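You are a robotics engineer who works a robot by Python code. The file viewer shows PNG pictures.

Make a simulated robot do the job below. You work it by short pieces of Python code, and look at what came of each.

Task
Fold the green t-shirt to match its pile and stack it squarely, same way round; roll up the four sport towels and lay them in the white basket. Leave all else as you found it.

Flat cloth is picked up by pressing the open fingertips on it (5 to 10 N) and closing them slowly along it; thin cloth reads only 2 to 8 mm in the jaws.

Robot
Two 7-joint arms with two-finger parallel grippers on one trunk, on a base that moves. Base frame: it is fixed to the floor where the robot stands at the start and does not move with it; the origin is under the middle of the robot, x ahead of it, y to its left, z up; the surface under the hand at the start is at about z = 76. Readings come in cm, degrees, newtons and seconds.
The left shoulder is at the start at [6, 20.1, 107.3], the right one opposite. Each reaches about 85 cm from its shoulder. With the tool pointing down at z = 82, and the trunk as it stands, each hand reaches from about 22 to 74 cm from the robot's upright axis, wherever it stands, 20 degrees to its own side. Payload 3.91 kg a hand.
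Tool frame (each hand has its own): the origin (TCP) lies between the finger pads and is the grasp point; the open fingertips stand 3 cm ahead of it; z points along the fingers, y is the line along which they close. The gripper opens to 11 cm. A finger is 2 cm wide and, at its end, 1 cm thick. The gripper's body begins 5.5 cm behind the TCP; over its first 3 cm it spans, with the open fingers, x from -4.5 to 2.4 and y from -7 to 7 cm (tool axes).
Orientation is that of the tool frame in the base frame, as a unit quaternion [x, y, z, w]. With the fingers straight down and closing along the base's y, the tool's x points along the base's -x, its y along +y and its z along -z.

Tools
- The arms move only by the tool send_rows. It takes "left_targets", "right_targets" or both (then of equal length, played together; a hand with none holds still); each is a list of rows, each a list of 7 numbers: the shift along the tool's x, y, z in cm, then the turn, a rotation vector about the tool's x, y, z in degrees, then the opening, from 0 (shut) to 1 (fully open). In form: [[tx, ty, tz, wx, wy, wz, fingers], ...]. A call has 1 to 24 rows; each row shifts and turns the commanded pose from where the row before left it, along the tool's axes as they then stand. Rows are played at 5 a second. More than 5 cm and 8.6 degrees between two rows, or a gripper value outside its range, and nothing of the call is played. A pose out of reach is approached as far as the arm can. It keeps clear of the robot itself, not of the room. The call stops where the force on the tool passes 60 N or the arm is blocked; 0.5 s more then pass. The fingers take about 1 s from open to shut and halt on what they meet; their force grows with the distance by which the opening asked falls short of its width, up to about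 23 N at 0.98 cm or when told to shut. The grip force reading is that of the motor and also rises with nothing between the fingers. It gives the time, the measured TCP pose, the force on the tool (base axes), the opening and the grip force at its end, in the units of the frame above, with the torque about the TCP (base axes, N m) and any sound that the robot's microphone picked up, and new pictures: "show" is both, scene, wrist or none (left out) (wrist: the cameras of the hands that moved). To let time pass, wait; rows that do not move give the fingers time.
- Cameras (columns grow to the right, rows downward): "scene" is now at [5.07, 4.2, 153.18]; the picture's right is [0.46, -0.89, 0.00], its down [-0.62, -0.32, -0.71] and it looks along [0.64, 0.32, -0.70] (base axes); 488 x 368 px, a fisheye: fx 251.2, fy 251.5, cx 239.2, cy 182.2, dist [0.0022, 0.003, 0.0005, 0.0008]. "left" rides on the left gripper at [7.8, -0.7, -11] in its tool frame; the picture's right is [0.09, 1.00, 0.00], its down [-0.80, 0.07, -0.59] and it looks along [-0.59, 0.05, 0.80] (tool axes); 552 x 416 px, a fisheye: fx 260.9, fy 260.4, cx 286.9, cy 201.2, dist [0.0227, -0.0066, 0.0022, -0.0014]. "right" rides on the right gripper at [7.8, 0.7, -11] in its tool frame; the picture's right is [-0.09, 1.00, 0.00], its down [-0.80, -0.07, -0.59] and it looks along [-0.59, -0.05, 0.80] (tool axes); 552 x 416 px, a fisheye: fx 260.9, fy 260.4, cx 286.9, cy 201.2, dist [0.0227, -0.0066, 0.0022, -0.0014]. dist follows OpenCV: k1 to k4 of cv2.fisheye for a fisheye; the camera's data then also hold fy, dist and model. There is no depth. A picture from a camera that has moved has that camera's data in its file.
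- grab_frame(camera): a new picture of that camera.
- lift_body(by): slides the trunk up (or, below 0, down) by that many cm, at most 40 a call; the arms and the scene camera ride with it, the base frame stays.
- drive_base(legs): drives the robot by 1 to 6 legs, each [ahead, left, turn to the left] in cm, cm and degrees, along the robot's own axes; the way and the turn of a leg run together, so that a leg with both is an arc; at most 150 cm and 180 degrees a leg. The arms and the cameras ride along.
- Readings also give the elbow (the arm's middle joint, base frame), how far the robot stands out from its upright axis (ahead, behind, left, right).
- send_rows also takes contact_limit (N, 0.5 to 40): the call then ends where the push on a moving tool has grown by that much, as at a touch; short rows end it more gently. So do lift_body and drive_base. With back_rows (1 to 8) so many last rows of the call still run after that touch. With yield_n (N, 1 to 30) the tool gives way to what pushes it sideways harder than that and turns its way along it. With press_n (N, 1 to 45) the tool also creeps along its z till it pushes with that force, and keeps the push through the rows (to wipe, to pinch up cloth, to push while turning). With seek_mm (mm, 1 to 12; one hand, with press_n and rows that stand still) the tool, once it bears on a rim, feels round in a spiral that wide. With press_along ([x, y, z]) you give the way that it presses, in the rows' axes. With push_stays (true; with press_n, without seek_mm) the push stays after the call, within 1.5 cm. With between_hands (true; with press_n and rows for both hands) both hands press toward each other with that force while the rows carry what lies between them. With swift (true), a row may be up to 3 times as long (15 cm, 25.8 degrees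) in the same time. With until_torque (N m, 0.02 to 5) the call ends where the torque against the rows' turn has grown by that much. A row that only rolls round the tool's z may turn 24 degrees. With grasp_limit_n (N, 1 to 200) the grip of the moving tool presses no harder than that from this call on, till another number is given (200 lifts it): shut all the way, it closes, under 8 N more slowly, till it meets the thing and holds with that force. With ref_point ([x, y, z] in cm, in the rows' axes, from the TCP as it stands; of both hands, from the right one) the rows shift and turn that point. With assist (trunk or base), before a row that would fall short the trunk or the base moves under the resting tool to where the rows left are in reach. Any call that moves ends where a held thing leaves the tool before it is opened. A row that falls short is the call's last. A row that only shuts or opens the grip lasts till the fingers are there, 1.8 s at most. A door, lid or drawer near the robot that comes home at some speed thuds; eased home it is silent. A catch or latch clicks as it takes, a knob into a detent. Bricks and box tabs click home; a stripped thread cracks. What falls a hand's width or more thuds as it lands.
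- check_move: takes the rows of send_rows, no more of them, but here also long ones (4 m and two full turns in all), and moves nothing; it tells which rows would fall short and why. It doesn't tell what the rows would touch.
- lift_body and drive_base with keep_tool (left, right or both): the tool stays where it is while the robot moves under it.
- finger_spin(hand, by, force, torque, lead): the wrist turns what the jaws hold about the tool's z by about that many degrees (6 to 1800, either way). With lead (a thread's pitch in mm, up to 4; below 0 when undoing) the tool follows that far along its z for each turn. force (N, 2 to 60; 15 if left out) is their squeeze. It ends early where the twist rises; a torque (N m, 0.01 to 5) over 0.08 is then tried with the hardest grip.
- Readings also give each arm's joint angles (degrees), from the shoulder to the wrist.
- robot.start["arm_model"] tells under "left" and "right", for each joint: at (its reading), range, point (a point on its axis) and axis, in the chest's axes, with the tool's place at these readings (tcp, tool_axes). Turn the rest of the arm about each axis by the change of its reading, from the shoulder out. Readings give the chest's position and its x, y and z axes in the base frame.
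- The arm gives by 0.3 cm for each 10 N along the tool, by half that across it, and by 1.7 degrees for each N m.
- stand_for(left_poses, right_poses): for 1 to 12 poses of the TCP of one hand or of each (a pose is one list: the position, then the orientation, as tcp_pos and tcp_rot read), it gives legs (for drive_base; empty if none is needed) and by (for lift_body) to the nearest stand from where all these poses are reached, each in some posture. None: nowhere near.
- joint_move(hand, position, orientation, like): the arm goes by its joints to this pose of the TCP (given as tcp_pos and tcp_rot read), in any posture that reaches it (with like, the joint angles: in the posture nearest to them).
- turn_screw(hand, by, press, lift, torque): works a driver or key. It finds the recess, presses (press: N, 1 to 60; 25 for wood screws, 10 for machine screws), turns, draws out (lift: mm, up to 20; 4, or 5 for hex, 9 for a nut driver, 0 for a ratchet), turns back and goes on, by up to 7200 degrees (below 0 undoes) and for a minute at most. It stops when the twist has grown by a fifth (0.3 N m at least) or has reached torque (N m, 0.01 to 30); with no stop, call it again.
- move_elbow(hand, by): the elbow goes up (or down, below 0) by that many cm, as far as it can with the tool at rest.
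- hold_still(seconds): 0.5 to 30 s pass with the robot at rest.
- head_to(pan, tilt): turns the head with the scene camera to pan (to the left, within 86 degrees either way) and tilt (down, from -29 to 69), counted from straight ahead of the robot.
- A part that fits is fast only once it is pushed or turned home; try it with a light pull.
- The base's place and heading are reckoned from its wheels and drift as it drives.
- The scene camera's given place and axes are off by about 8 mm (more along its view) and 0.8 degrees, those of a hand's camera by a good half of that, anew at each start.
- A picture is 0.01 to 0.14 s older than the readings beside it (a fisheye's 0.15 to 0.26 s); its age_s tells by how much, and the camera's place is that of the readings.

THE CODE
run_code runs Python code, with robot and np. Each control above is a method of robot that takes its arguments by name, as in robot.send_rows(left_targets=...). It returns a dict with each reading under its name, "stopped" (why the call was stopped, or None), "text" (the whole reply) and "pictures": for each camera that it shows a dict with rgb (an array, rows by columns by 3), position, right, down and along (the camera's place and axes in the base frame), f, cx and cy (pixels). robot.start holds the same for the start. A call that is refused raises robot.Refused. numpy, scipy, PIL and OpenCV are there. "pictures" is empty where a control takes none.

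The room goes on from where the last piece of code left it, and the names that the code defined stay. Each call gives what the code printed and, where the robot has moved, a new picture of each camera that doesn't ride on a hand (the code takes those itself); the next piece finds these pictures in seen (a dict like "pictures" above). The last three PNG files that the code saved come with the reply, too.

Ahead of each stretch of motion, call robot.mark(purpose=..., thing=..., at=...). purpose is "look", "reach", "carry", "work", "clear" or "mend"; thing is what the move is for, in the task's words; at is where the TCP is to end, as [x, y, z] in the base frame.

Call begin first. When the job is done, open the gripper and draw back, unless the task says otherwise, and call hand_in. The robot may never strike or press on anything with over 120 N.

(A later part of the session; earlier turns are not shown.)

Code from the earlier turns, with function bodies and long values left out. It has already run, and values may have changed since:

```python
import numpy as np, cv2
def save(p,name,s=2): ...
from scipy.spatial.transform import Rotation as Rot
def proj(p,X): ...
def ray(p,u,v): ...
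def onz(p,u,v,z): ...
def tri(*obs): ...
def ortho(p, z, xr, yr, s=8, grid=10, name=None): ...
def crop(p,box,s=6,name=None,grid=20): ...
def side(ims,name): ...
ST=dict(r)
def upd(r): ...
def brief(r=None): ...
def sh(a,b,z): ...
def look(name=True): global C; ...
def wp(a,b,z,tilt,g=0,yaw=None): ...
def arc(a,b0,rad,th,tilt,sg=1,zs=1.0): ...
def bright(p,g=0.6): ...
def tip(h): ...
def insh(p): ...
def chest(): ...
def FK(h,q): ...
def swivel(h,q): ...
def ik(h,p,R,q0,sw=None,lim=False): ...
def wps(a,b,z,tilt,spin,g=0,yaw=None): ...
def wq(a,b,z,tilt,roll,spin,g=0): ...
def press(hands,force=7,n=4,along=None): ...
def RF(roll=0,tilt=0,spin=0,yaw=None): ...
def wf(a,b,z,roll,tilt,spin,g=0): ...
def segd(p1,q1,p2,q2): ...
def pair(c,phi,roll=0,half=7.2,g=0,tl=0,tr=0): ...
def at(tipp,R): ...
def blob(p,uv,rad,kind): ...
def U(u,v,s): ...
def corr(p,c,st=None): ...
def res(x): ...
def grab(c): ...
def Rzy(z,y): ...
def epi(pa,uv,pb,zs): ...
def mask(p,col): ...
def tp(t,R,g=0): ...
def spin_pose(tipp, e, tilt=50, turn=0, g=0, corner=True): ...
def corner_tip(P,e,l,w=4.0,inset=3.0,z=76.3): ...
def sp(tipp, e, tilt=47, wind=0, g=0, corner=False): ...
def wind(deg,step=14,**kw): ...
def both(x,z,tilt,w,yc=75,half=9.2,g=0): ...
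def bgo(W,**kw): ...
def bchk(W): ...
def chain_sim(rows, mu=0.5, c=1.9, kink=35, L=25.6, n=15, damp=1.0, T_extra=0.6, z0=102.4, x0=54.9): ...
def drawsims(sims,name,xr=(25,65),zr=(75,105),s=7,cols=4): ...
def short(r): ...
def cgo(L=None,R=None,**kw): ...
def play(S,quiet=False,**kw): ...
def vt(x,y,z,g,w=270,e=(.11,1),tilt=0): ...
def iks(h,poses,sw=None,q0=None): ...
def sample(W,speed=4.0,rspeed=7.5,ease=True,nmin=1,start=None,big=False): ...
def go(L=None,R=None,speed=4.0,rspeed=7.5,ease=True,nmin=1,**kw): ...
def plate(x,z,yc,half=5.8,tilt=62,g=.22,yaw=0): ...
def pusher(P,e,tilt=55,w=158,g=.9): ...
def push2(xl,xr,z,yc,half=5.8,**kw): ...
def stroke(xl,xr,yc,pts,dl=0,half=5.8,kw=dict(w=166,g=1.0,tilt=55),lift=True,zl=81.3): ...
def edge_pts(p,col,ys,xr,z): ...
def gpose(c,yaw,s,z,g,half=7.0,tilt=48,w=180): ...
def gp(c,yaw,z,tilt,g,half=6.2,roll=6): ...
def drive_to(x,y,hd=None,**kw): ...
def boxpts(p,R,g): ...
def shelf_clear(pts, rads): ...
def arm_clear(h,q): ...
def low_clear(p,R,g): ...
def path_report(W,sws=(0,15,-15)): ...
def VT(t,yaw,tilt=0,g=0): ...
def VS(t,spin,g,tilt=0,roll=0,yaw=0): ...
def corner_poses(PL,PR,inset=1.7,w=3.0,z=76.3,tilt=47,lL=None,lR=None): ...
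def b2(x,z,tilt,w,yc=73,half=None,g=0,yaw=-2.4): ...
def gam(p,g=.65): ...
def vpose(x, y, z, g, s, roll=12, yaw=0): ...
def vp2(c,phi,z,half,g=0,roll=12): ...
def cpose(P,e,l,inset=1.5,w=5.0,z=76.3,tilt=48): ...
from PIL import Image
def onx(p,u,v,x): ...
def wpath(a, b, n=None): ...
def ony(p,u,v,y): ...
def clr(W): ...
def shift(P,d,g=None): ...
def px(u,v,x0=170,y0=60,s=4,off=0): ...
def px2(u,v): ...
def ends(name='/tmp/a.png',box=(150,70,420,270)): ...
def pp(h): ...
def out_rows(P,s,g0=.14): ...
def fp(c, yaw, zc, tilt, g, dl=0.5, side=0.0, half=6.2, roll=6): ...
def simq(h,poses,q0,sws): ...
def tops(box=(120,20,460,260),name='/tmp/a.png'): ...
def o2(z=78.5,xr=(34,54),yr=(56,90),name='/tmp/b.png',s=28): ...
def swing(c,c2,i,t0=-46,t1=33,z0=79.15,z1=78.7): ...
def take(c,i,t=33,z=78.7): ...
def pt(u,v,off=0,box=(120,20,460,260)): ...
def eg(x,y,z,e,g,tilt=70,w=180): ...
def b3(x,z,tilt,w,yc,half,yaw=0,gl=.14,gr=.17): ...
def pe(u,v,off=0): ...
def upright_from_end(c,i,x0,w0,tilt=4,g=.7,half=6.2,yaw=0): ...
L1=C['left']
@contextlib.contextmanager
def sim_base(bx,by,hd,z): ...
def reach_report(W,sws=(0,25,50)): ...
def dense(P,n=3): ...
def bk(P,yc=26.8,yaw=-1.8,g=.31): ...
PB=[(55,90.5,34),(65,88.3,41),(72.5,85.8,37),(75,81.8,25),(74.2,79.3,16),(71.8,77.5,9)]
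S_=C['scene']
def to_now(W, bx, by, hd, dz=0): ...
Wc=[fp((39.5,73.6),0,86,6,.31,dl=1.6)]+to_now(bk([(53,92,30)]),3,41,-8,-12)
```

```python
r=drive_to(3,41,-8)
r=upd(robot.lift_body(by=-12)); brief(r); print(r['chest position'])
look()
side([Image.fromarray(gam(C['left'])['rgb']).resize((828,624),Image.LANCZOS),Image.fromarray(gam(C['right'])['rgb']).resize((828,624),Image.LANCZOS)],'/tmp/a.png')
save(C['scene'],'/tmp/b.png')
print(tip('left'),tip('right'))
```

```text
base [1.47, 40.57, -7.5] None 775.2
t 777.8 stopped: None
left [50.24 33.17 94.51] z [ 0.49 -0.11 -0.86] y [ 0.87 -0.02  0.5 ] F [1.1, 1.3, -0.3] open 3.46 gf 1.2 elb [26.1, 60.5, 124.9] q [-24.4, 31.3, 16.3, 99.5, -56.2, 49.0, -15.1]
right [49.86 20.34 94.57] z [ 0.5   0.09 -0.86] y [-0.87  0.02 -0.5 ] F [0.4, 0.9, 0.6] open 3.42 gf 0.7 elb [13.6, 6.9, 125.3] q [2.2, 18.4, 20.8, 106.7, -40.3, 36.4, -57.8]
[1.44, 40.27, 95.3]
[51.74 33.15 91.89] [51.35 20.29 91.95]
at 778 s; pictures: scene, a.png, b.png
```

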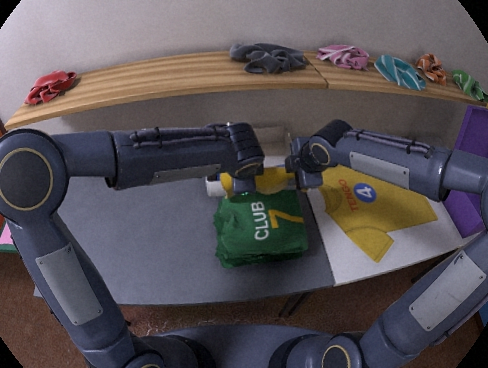

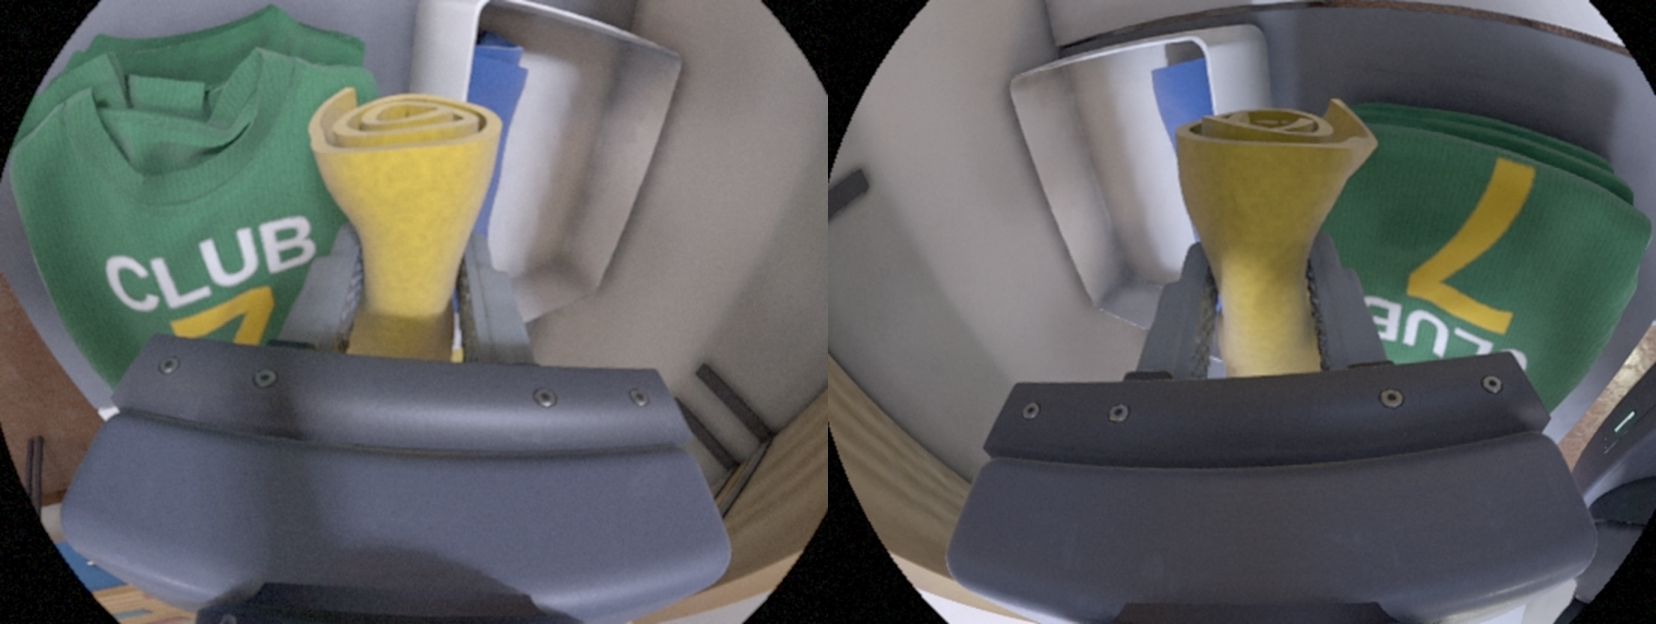

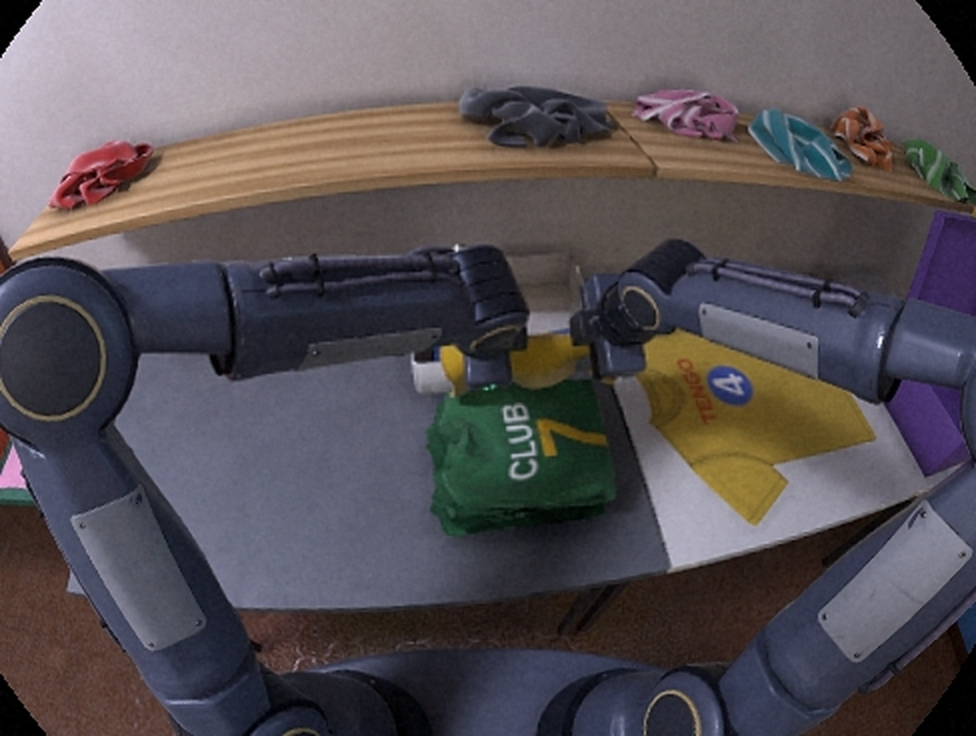

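```python
L_,R_,S_=C['left'],C['right'],C['scene']
side([ortho(gam(L_),83.5,(52,92),(6,48),20,5),ortho(gam(R_),83.5,(52,92),(6,48),20,5)],'/tmp/a.png')
for uv in [(703,370),(768,437),(680,402),(745,458)]:
    u,v=uv[0]/1.5,uv[1]/1.5
    d=ray(L_,u,v); print('L',uv,(L_['position']+d*(86.5-L_['position'][0])/d[0]).round(1))
d=ray(R_,(865-828)/1.5,180/1.5); print('R',(R_['position']+d*(86.5-R_['position'][0])/d[0]).round(1))
print(onz(S_,655/2,176/2,114.2),onz(S_,610/2,112/2,114.2),onz(S_,500/2,178/2,111.8),onz(S_,300/2,192/2,111.8))
```

```text
L (703, 370) [ 86.5  12.8 100.6]
L (768, 437) [ 86.5  12.8 112.2]
L (680, 402) [ 86.5   6.6 101. ]
L (745, 458) [ 86.5   8.2 112.5]
R [86.5 13.4 99.9]
[ 57.17  11.96 114.2 ] [ 79.     9.63 114.2 ] [ 62.05  29.68 111.8 ] [ 63.88  54.09 111.8 ]
at 778 s; pictures: a.png
```

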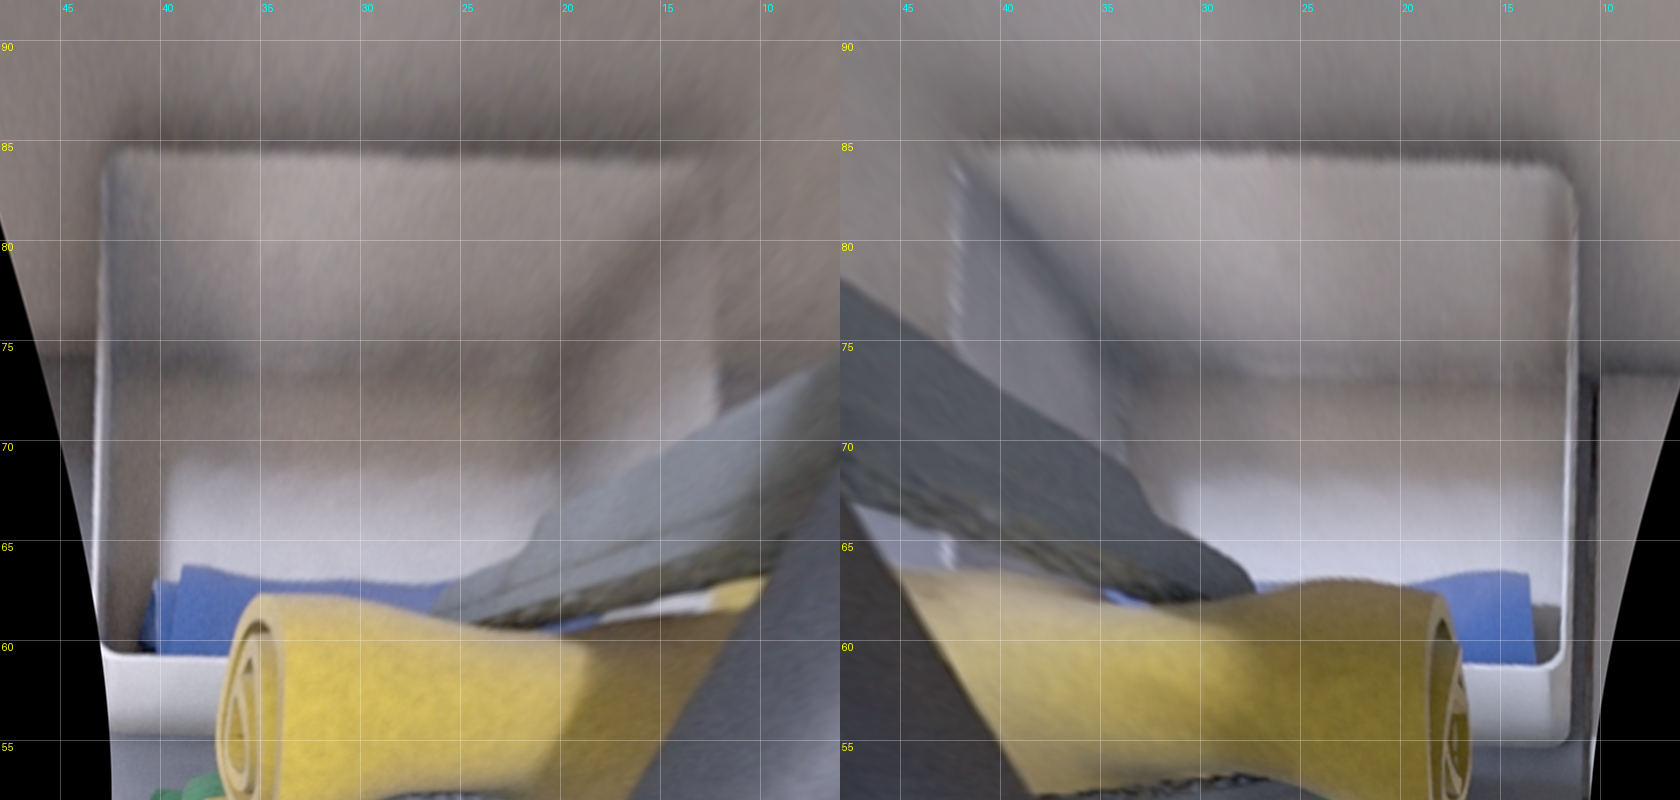

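```python
PB=[(56,90.3,35),(65,88.3,41),(72.5,85.8,37),(75,82.3,26),(74.3,79.5,17),(72,77.45,10)]
Wb=bk(PB,27.2,-1.5)
reach_report(bk(dense(PB),27.2,-1.5),(0,25)); bchk(Wb)
r=bgo(Wb[:4],speed=3,rspeed=6)
look(); tops(box=(100,0,480,270))
o2(78.5,(58,86),(10,44),'/tmp/b.png',26)
```

```text
left [(0, np.float64(1.8), np.float64(0.0), 29), (25, np.float64(1.8), np.float64(0.0), 29)]
   right [(0, np.float64(1.9), np.float64(0.0), 26), (25, np.float64(2.1), np.float64(0.0), 26)]
every row is in reach
t 780.6 stopped: None
left [73.84 33.76 84.93] z [ 0.44 -0.11 -0.89] y [ 0.9  -0.02  0.44] F [0.9, 1.1, -0.1] open 3.46 gf 1.1 elb [40.3, 54.9, 109.3] q [-9.8, 67.5, 20.3, 45.2, -50.9, 54.7, -50.3]
right [73.51 20.72 84.98] z [ 0.44  0.1  -0.89] y [-0.9   0.02 -0.44] F [0.8, 1.0, 0.9] open 3.39 gf 0.6 elb [34.4, 11.1, 108.8] q [-0.9, 65.3, 23.1, 44.3, -42.4, 53.4, -75.2]
["left joints allow a turn about the tool's z of: [120.0, -240.0]", "right joints allow a turn about the tool's z of: [270.0, -100.0]"]
at 781 s; pictures: scene, a.png, b.png
```

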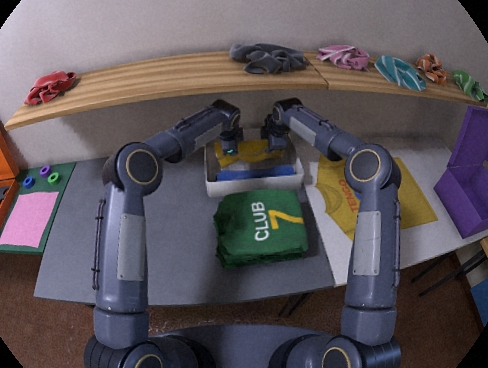

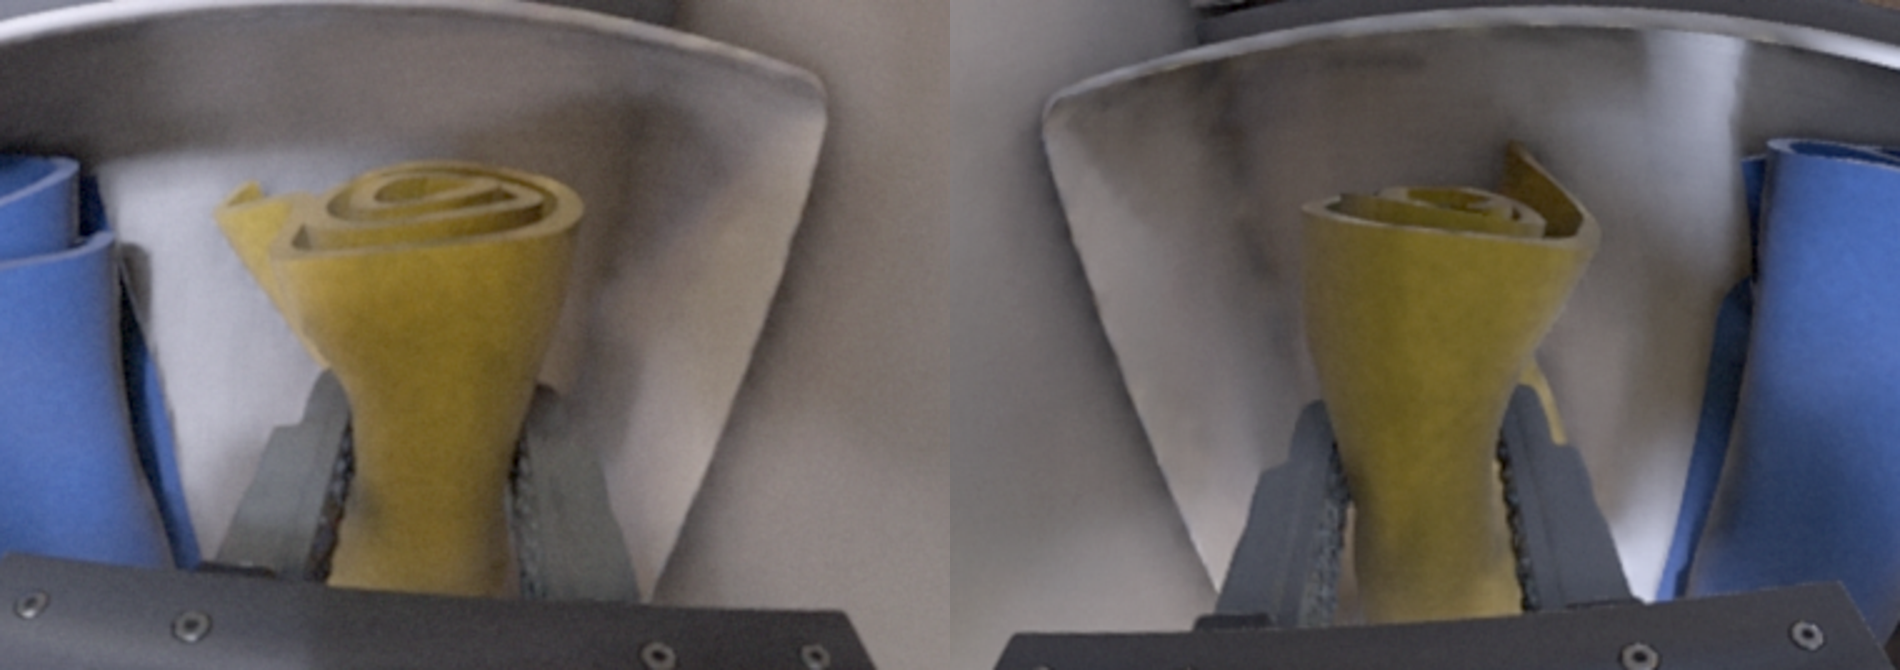

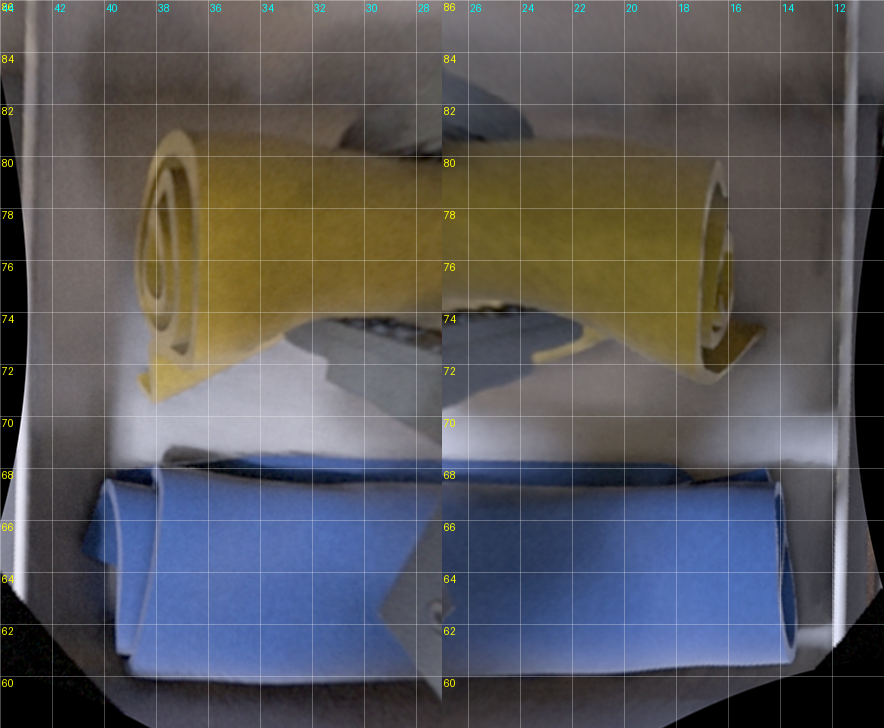

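```python
look()
a=crop(gam(C['scene']),(200,125,310,200),9,grid=0)
b=crop(gam(C['left']),(150,40,300,200),4,grid=0)
side([a,b],'/tmp/a.png')
S_=C['scene']
for X in [(75,27,82.3),(72,27,77),(70,27,76.3),(67.5,27,78.5),(64,27,80)]: print(X,((proj(S_,np.array(X))-np.array([200,125])+.5)*9).round(0))
```

```text
(75, 27, 82.3) [450. 200.]
(72, 27, 77) [460. 349.]
(70, 27, 76.3) [468. 397.]
(67.5, 27, 78.5) [481. 403.]
(64, 27, 80) [499. 441.]
at 781 s; pictures: a.png
```

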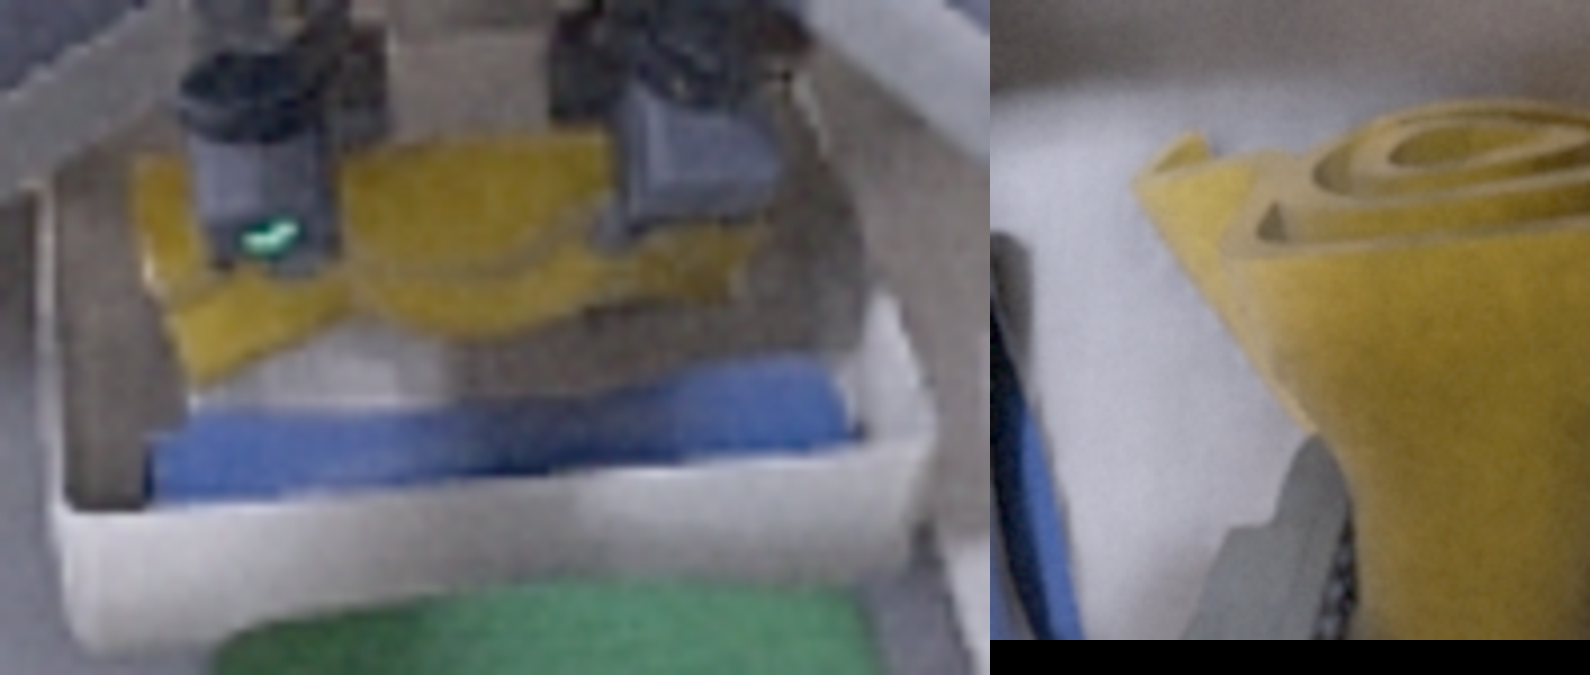

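```python
L_,R_,S_=C['left'],C['right'],C['scene']
print(tri((L_,186,86),(S_,221.6,167.5)))
print(tri((L_,200,73),(S_,221.6,165)))
for y in (37.5,39,40): print([ony(L_,u,v,y).round(1).tolist() for u,v in [(186,86),(200,73),(208,104)]])
for z in (77,78,79,80): print(z,onz(S_,252,162.5,z).round(1),onz(S_,221.6,167.5,z).round(1))
```

```text
(array([70.69, 37.65, 77.6 ]), [0.1299935410710699, 0.12999354107106814])
(array([71.75, 37.93, 77.57]), [0.5478116109709291, 0.5478116109709322])
[[70.7, 37.5, 76.7], [72.1, 37.5, 73.9], [71.5, 37.5, 80.6]]
[[70.3, 39.0, 81.6], [71.3, 39.0, 79.5], [70.8, 39.0, 84.4]]
[[70.0, 40.0, 84.8], [70.7, 40.0, 83.3], [70.4, 40.0, 86.9]]
77 [72.4 26.4 77. ] [71.4 37.5 77. ]
78 [71.3 26.6 78. ] [70.4 37.5 78. ]
79 [70.3 26.8 79. ] [69.4 37.6 79. ]
80 [69.3 27.  80. ] [68.4 37.6 80. ]
at 781 s; pictures: none, as the robot has not moved
```

```python
P1=[(78.6,82.8,33)]; P2=[(75.8,81.0,30),(73.3,79.1,23),(72.0,77.9,16),(71.7,77.45,10)]
reach_report(bk(P1+P2,27.2,-1.5),(0,25)); print([tuple(map(float,low_clear(*w[0]))) for w in bk(P1+P2,27.2,-1.5)])
r=bchk(bk(P1+P2,27.2,-1.5)); assert r['text'].startswith('every row')
r=bgo(bk(P1,27.2,-1.5),speed=2,rspeed=5,quiet=True)
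B=bk(P2,27.2,-1.5)
r=play({'left':[b[0] for b in B],'right':[b[1] for b in B]})
look(); tops(box=(100,0,480,270))
crop(gam(C['scene']),(200,125,310,200),9,'/tmp/b.png',grid=0)
```

```text
left [(0, np.float64(2.5), np.float64(0.0), 32), (25, np.float64(2.6), np.float64(0.0), 32)]
   right [(0, np.float64(2.7), np.float64(0.0), 29), (25, np.float64(3.0), np.float64(0.0), 29)]
[(99.0, 10.5, 80.3), (99.0, 9.3, 78.0), (99.0, 8.5, 76.8), (99.0, 8.2, 76.7), (99.0, 99.0, 77.4)]
every row is in reach
t 783.2 stopped: None
left [71.37 33.7  80.44] z [ 0.17 -0.11 -0.98] y [ 0.98 -0.03  0.17] F [0.8, 0.9, 0.5] open 3.46 gf 1.7 elb [41.7, 53.0, 104.7] q [-9.4, 76.2, 23.4, 31.7, -42.5, 71.0, -58.7]
right [71.06 20.76 80.38] z [ 0.18  0.1  -0.98] y [-0.98  0.03 -0.18] F [0.8, 0.5, 1.4] open 3.39 gf 0.7 elb [36.5, 13.5, 104.5] q [-2.6, 74.2, 22.6, 30.6, -37.9, 71.6, -80.0]
["left joints allow a turn about the tool's z of: [110.0, -240.0]", "right joints allow a turn about the tool's z of: [260.0, -90.0]"]
at 784 s; pictures: scene, a.png, b.png
```

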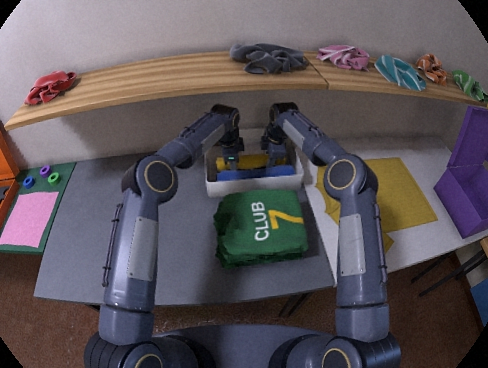

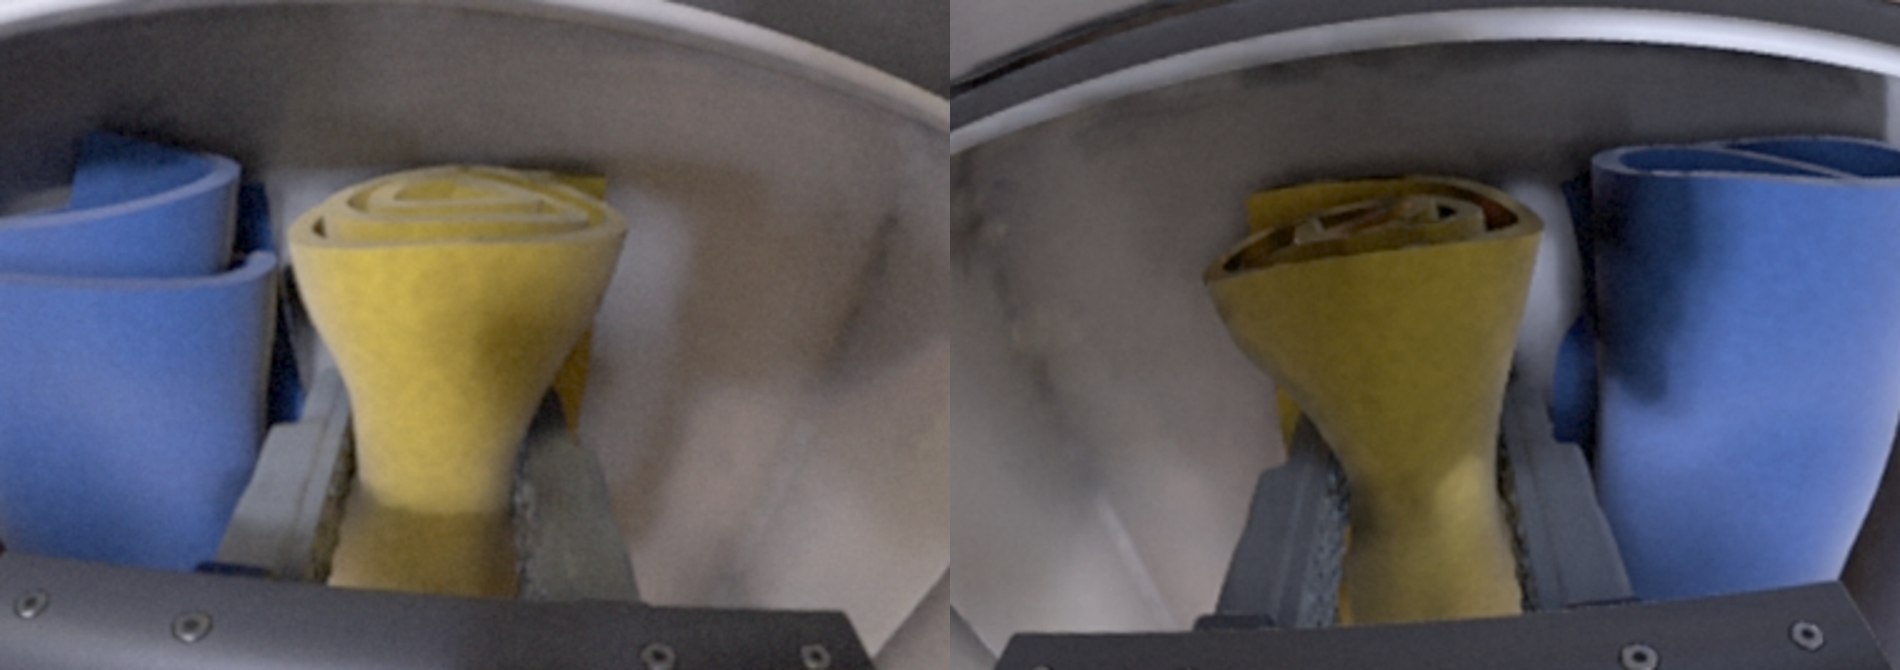

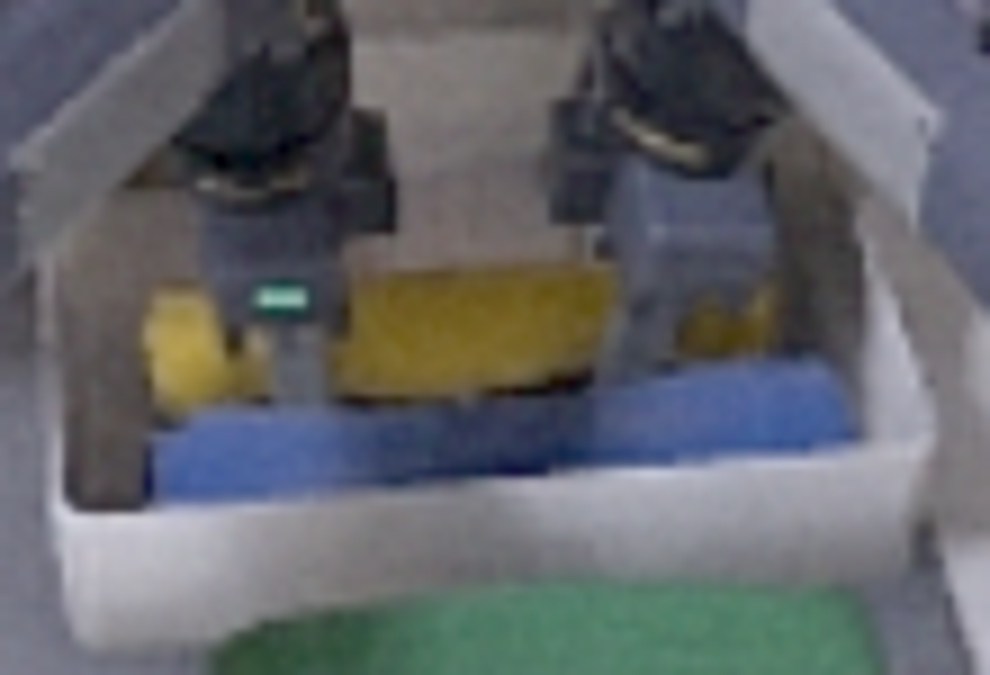

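```python
robot.mark(purpose='clear',thing='yellow towel roll',at=[70,33.7,87])
def bg(x,z,t,g,yc=27.2,yaw=-1.5,half=6.2): return gp((x,yc),yaw,z,t,g,half)
B=[bg(71.8,77.45,10,.45),bg(71.95,77.5,10,.6),bg(72.0,77.6,10,.65),bg(71.9,78.6,11,.65),bg(71.6,80.3,14,.65),bg(71.0,82.2,19,.65),bg(70.2,83.4,23,.7)]
reach_report(B,(0,25))
r=play({'left':[b[0] for b in B],'right':[b[1] for b in B]})
look(); tops(box=(100,0,480,270))
o2(78.5,(57,86),(10,44),'/tmp/b.png',26)
```

```text
left [(0, np.float64(1.2), np.float64(0.0), 30), (25, np.float64(1.2), np.float64(0.0), 30)]
   right [(0, np.float64(1.2), np.float64(0.0), 27), (25, np.float64(1.4), np.float64(0.0), 27)]
t 785.7 stopped: None
left [69.16 33.79 86.13] z [ 0.39 -0.12 -0.92] y [ 0.92 -0.02  0.39] F [0.8, 1.0, -0.1] open 7.74 gf 0.0 elb [38.8, 56.8, 112.7] q [-9.5, 60.3, 21.3, 57.8, -51.1, 54.9, -44.2]
right [68.86 20.73 86.13] z [ 0.39  0.09 -0.92] y [-0.92  0.02 -0.39] F [0.6, 0.7, 1.2] open 7.65 gf 0.1 elb [31.7, 9.6, 112.7] q [-0.2, 56.7, 21.2, 58.2, -41.2, 52.0, -70.3]
["left joints allow a turn about the tool's z of: [130.0, -260.0]", "right joints allow a turn about the tool's z of: [280.0, -110.0]"]
at 786 s; pictures: scene, a.png, b.png
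```

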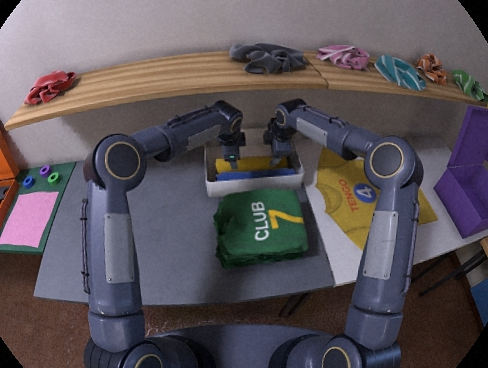

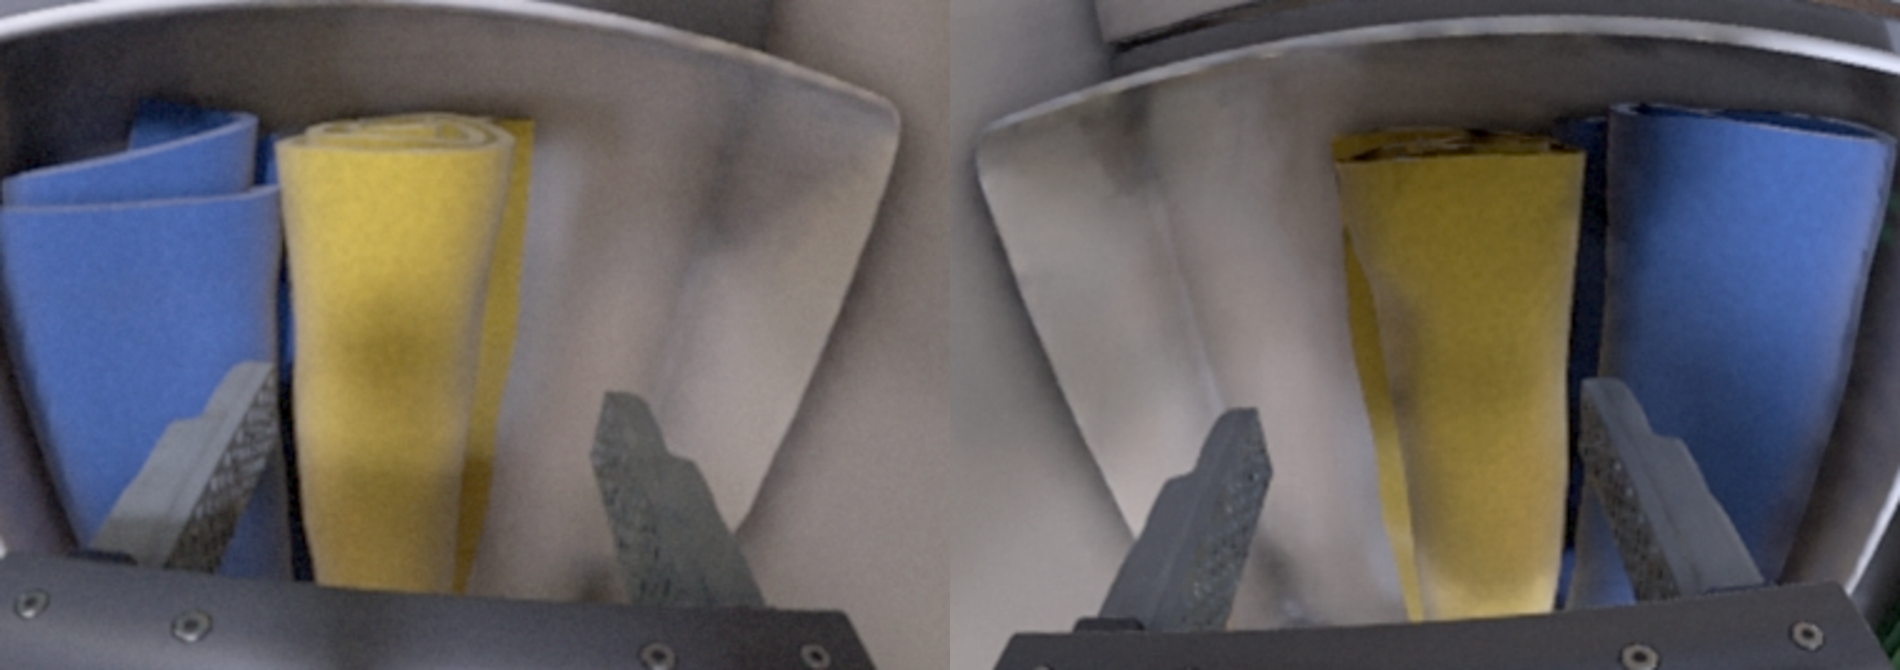

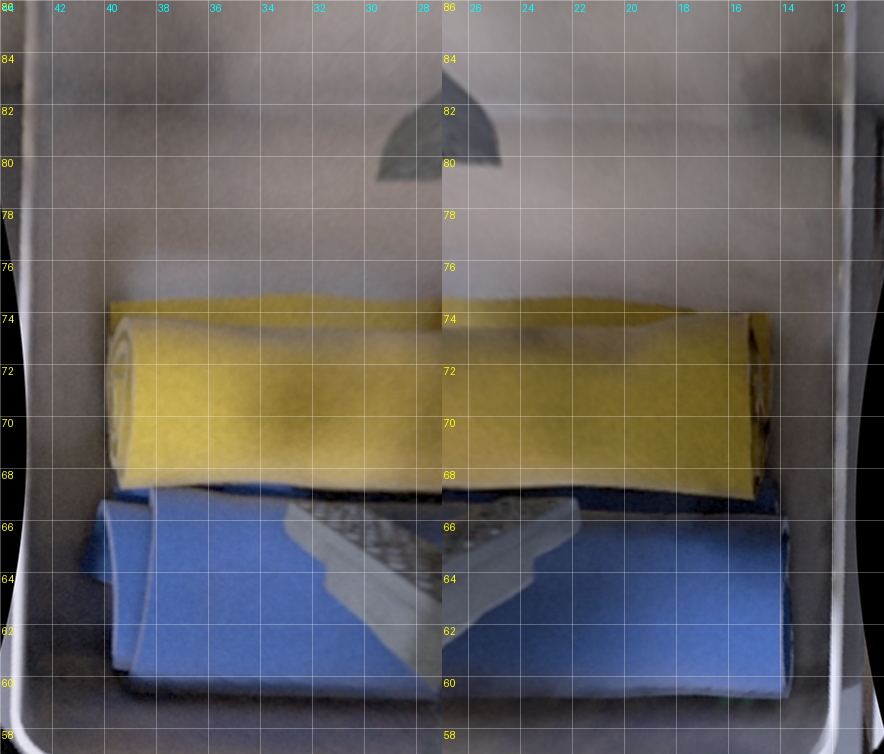

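```python
P=[(66.5,83.2,19),(63.9,81.3,10),(63.5,77.3,6)]
Wp=[bg(x,z,t,.475,26.5) for x,z,t in dense([(70.2,83.4,23)]+P)]
reach_report(Wp,(0,25)); print([tuple(map(float,low_clear(*w[0]))) for w in Wp])
robot.mark(purpose='mend',thing='blue towel roll: take it out to roll it tighter',at=[63.2,33,80.3])
r=bgo([bg(x,z,t,.475,26.5) for x,z,t in P[:2]],speed=2.5,rspeed=5)
look(); tops(box=(100,0,480,270))
o2(79,(56,78),(10,44),'/tmp/b.png',28)
```

```text
left [(0, np.float64(1.2), np.float64(0.0), 56), (25, np.float64(1.3), np.float64(0.0), 56)]
   right [(0, np.float64(1.2), np.float64(0.0), 58), (25, np.float64(1.4), np.float64(0.0), 58)]
[(99.0, 7.4, 73.7), (99.0, 4.8, 72.7), (99.0, 4.9, 71.7), (99.0, 5.7, 70.7), (99.0, 5.5, 70.3), (99.0, 5.2, 70.0), (99.0, 5.3, 69.6), (99.0, 3.7, 69.7), (99.0, 2.5, 69.8), (99.0, 1.3, 69.9)]
t 787.9 stopped: None
left [63.53 32.98 84.23] z [ 0.18 -0.11 -0.98] y [ 0.98 -0.02  0.18] F [0.8, 0.8, -0.1] open 5.25 gf 0.1 elb [38.8, 57.0, 112.6] q [-9.1, 60.3, 23.8, 60.7, -44.0, 63.4, -44.4]
right [63.21 19.88 84.27] z [ 0.18  0.1  -0.98] y [-0.98  0.02 -0.18] F [0.6, 0.9, 0.8] open 5.18 gf 0.1 elb [30.9, 8.0, 113.0] q [2.8, 55.0, 23.6, 62.7, -38.2, 62.5, -70.9]
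["left joints allow a turn about the tool's z of: [130.0, -260.0]", "right joints allow a turn about the tool's z of: [280.0, -110.0]"]
at 788 s; pictures: scene, a.png, b.png
```

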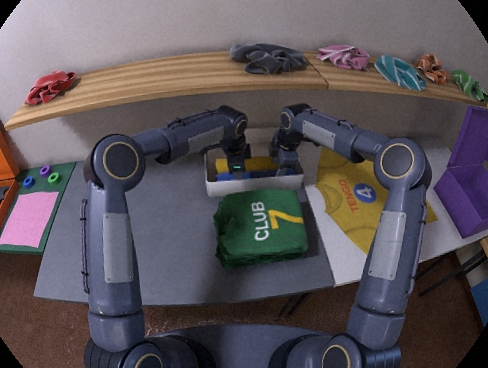

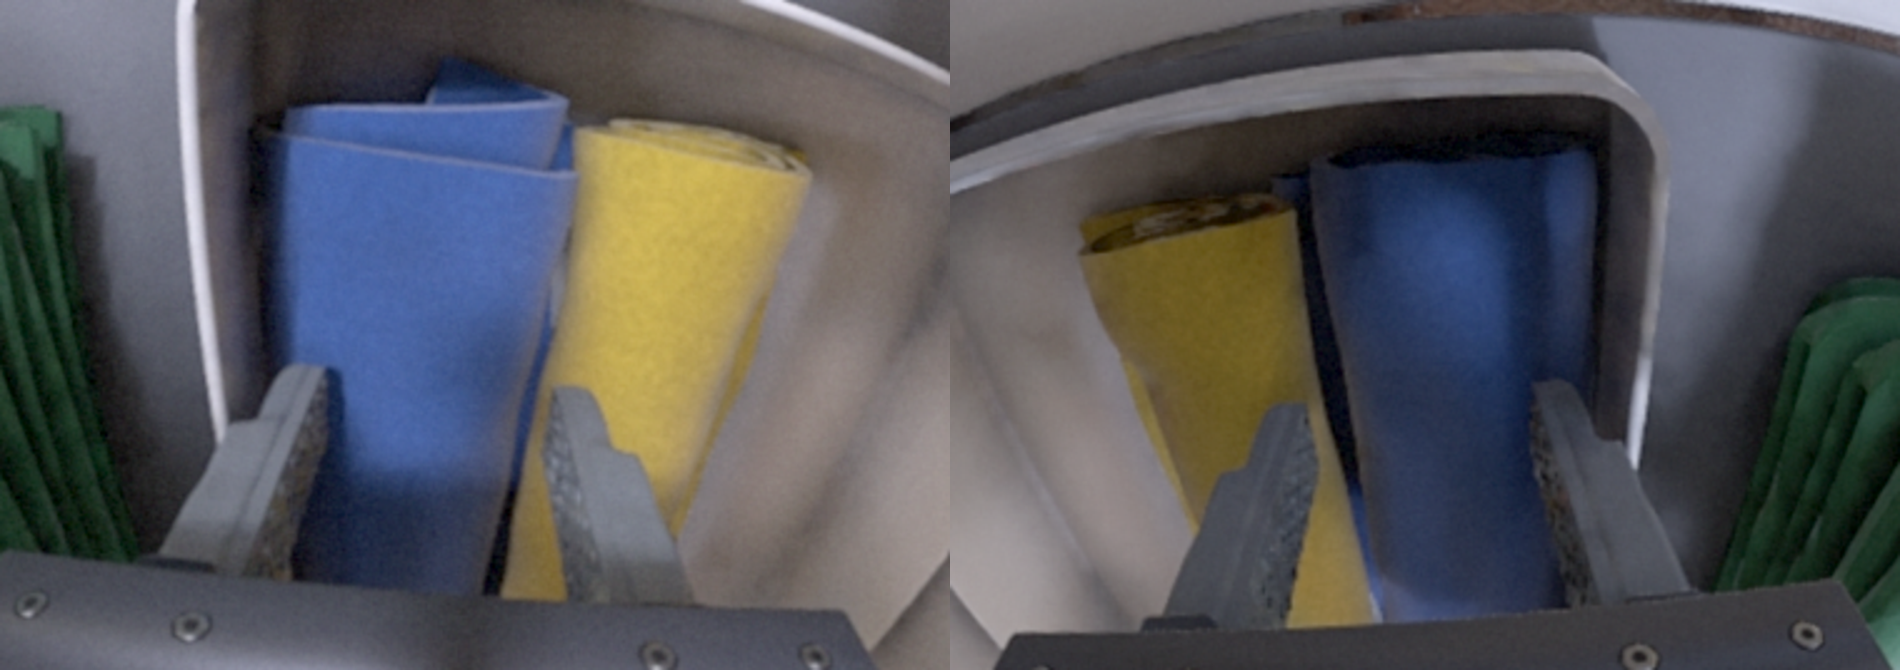

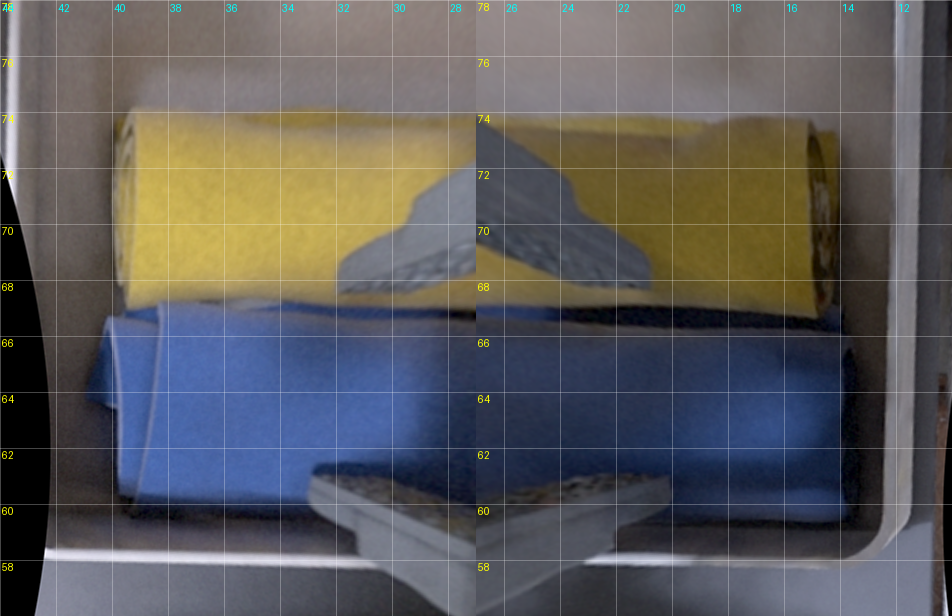

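```python
P=[(63.6,80.6,2),(63.55,78.2,0)]
Wp=[bg(x,z,t,.41,26.5) for x,z,t in P]
reach_report(Wp,(0,25)); print([tuple(map(float,low_clear(*w[0]))) for w in Wp])
r=bgo(Wp,speed=1.2,rspeed=4)
look(); L1=C['left']
```

```text
left [(0, np.float64(1.7), np.float64(0.0), 49), (25, np.float64(1.7), np.float64(0.0), 49)]
   right [(0, np.float64(1.7), np.float64(0.0), 50), (25, np.float64(1.9), np.float64(0.0), 50)]
[(99.0, 5.0, 70.6), (99.0, 2.8, 70.8)]
t 789.6 stopped: None
left [63.73 33.02 81.29] z [-0.01 -0.1  -0.99] y [ 1.   -0.03 -0.  ] F [0.2, -0.3, 2.0] open 4.54 gf 0.1 elb [40.8, 55.4, 108.4] q [-8.1, 68.6, 25.5, 48.2, -38.7, 74.3, -51.6]
right [63.4  20.18 81.45] z [-0.    0.11 -0.99] y [-1.    0.02  0.01] F [0.7, 2.5, 4.9] open 4.48 gf 0.0 elb [33.9, 10.0, 109.1] q [1.1, 63.9, 23.0, 49.4, -35.3, 75.5, -74.8]
["left joints allow a turn about the tool's z of: [120.0, -240.0]", "right joints allow a turn about the tool's z of: [270.0, -100.0]"]
at 792 s; pictures: scene
```

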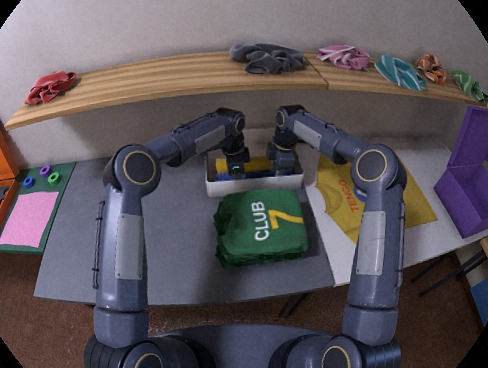

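```python
tops(box=(100,0,480,270))
```

```text
at 792 s; pictures: a.png
```

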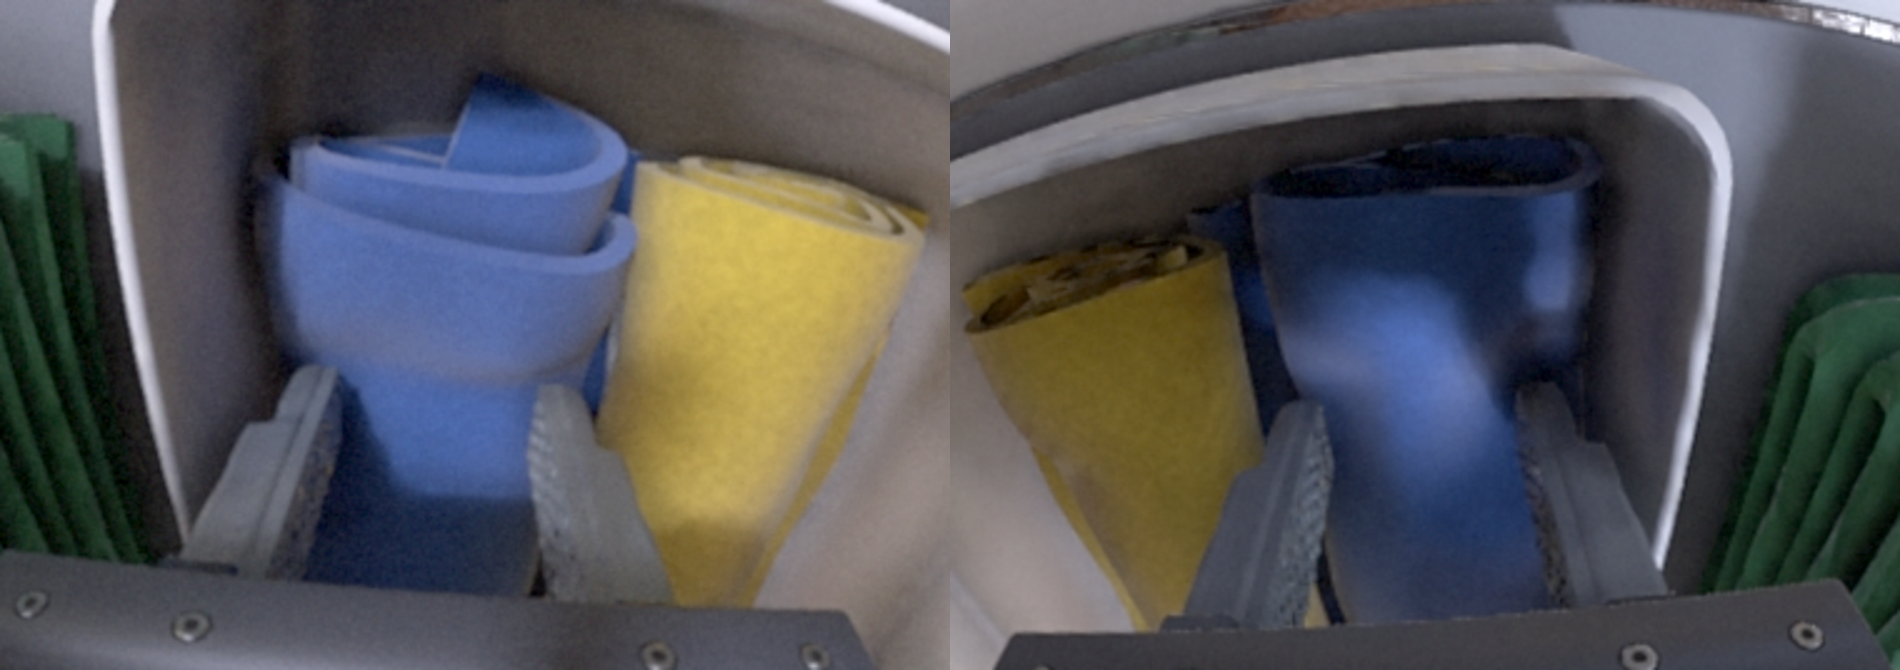

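```python
B=[bg(63.55,78.15,0,g,26.5) for g in (.33,.25,.17,0,0,0)]
r=play({'left':[b[0] for b in B],'right':[b[1] for b in B]})
look(); tops(box=(100,0,480,270))
```

```text
t 794.4 stopped: None
left [63.69 32.98 81.16] z [-0.01 -0.11 -0.99] y [ 1.   -0.02 -0.  ] F [-0.2, -1.3, 3.4] open 1.31 gf 23.9 elb [40.8, 55.6, 108.5] q [-7.9, 68.4, 25.4, 48.9, -38.6, 73.4, -50.9]
right [63.46 19.94 81.27] z [ 0.01  0.1  -0.99] y [-1.    0.03 -0.01] F [1.6, 2.3, 6.3] open 0.96 gf 23.2 elb [33.8, 9.9, 109.2] q [1.2, 63.6, 22.6, 50.2, -35.6, 74.3, -74.2]
["left joints allow a turn about the tool's z of: [130.0, -240.0]", "right joints allow a turn about the tool's z of: [270.0, -100.0]"]
at 794 s; pictures: scene, a.png
```

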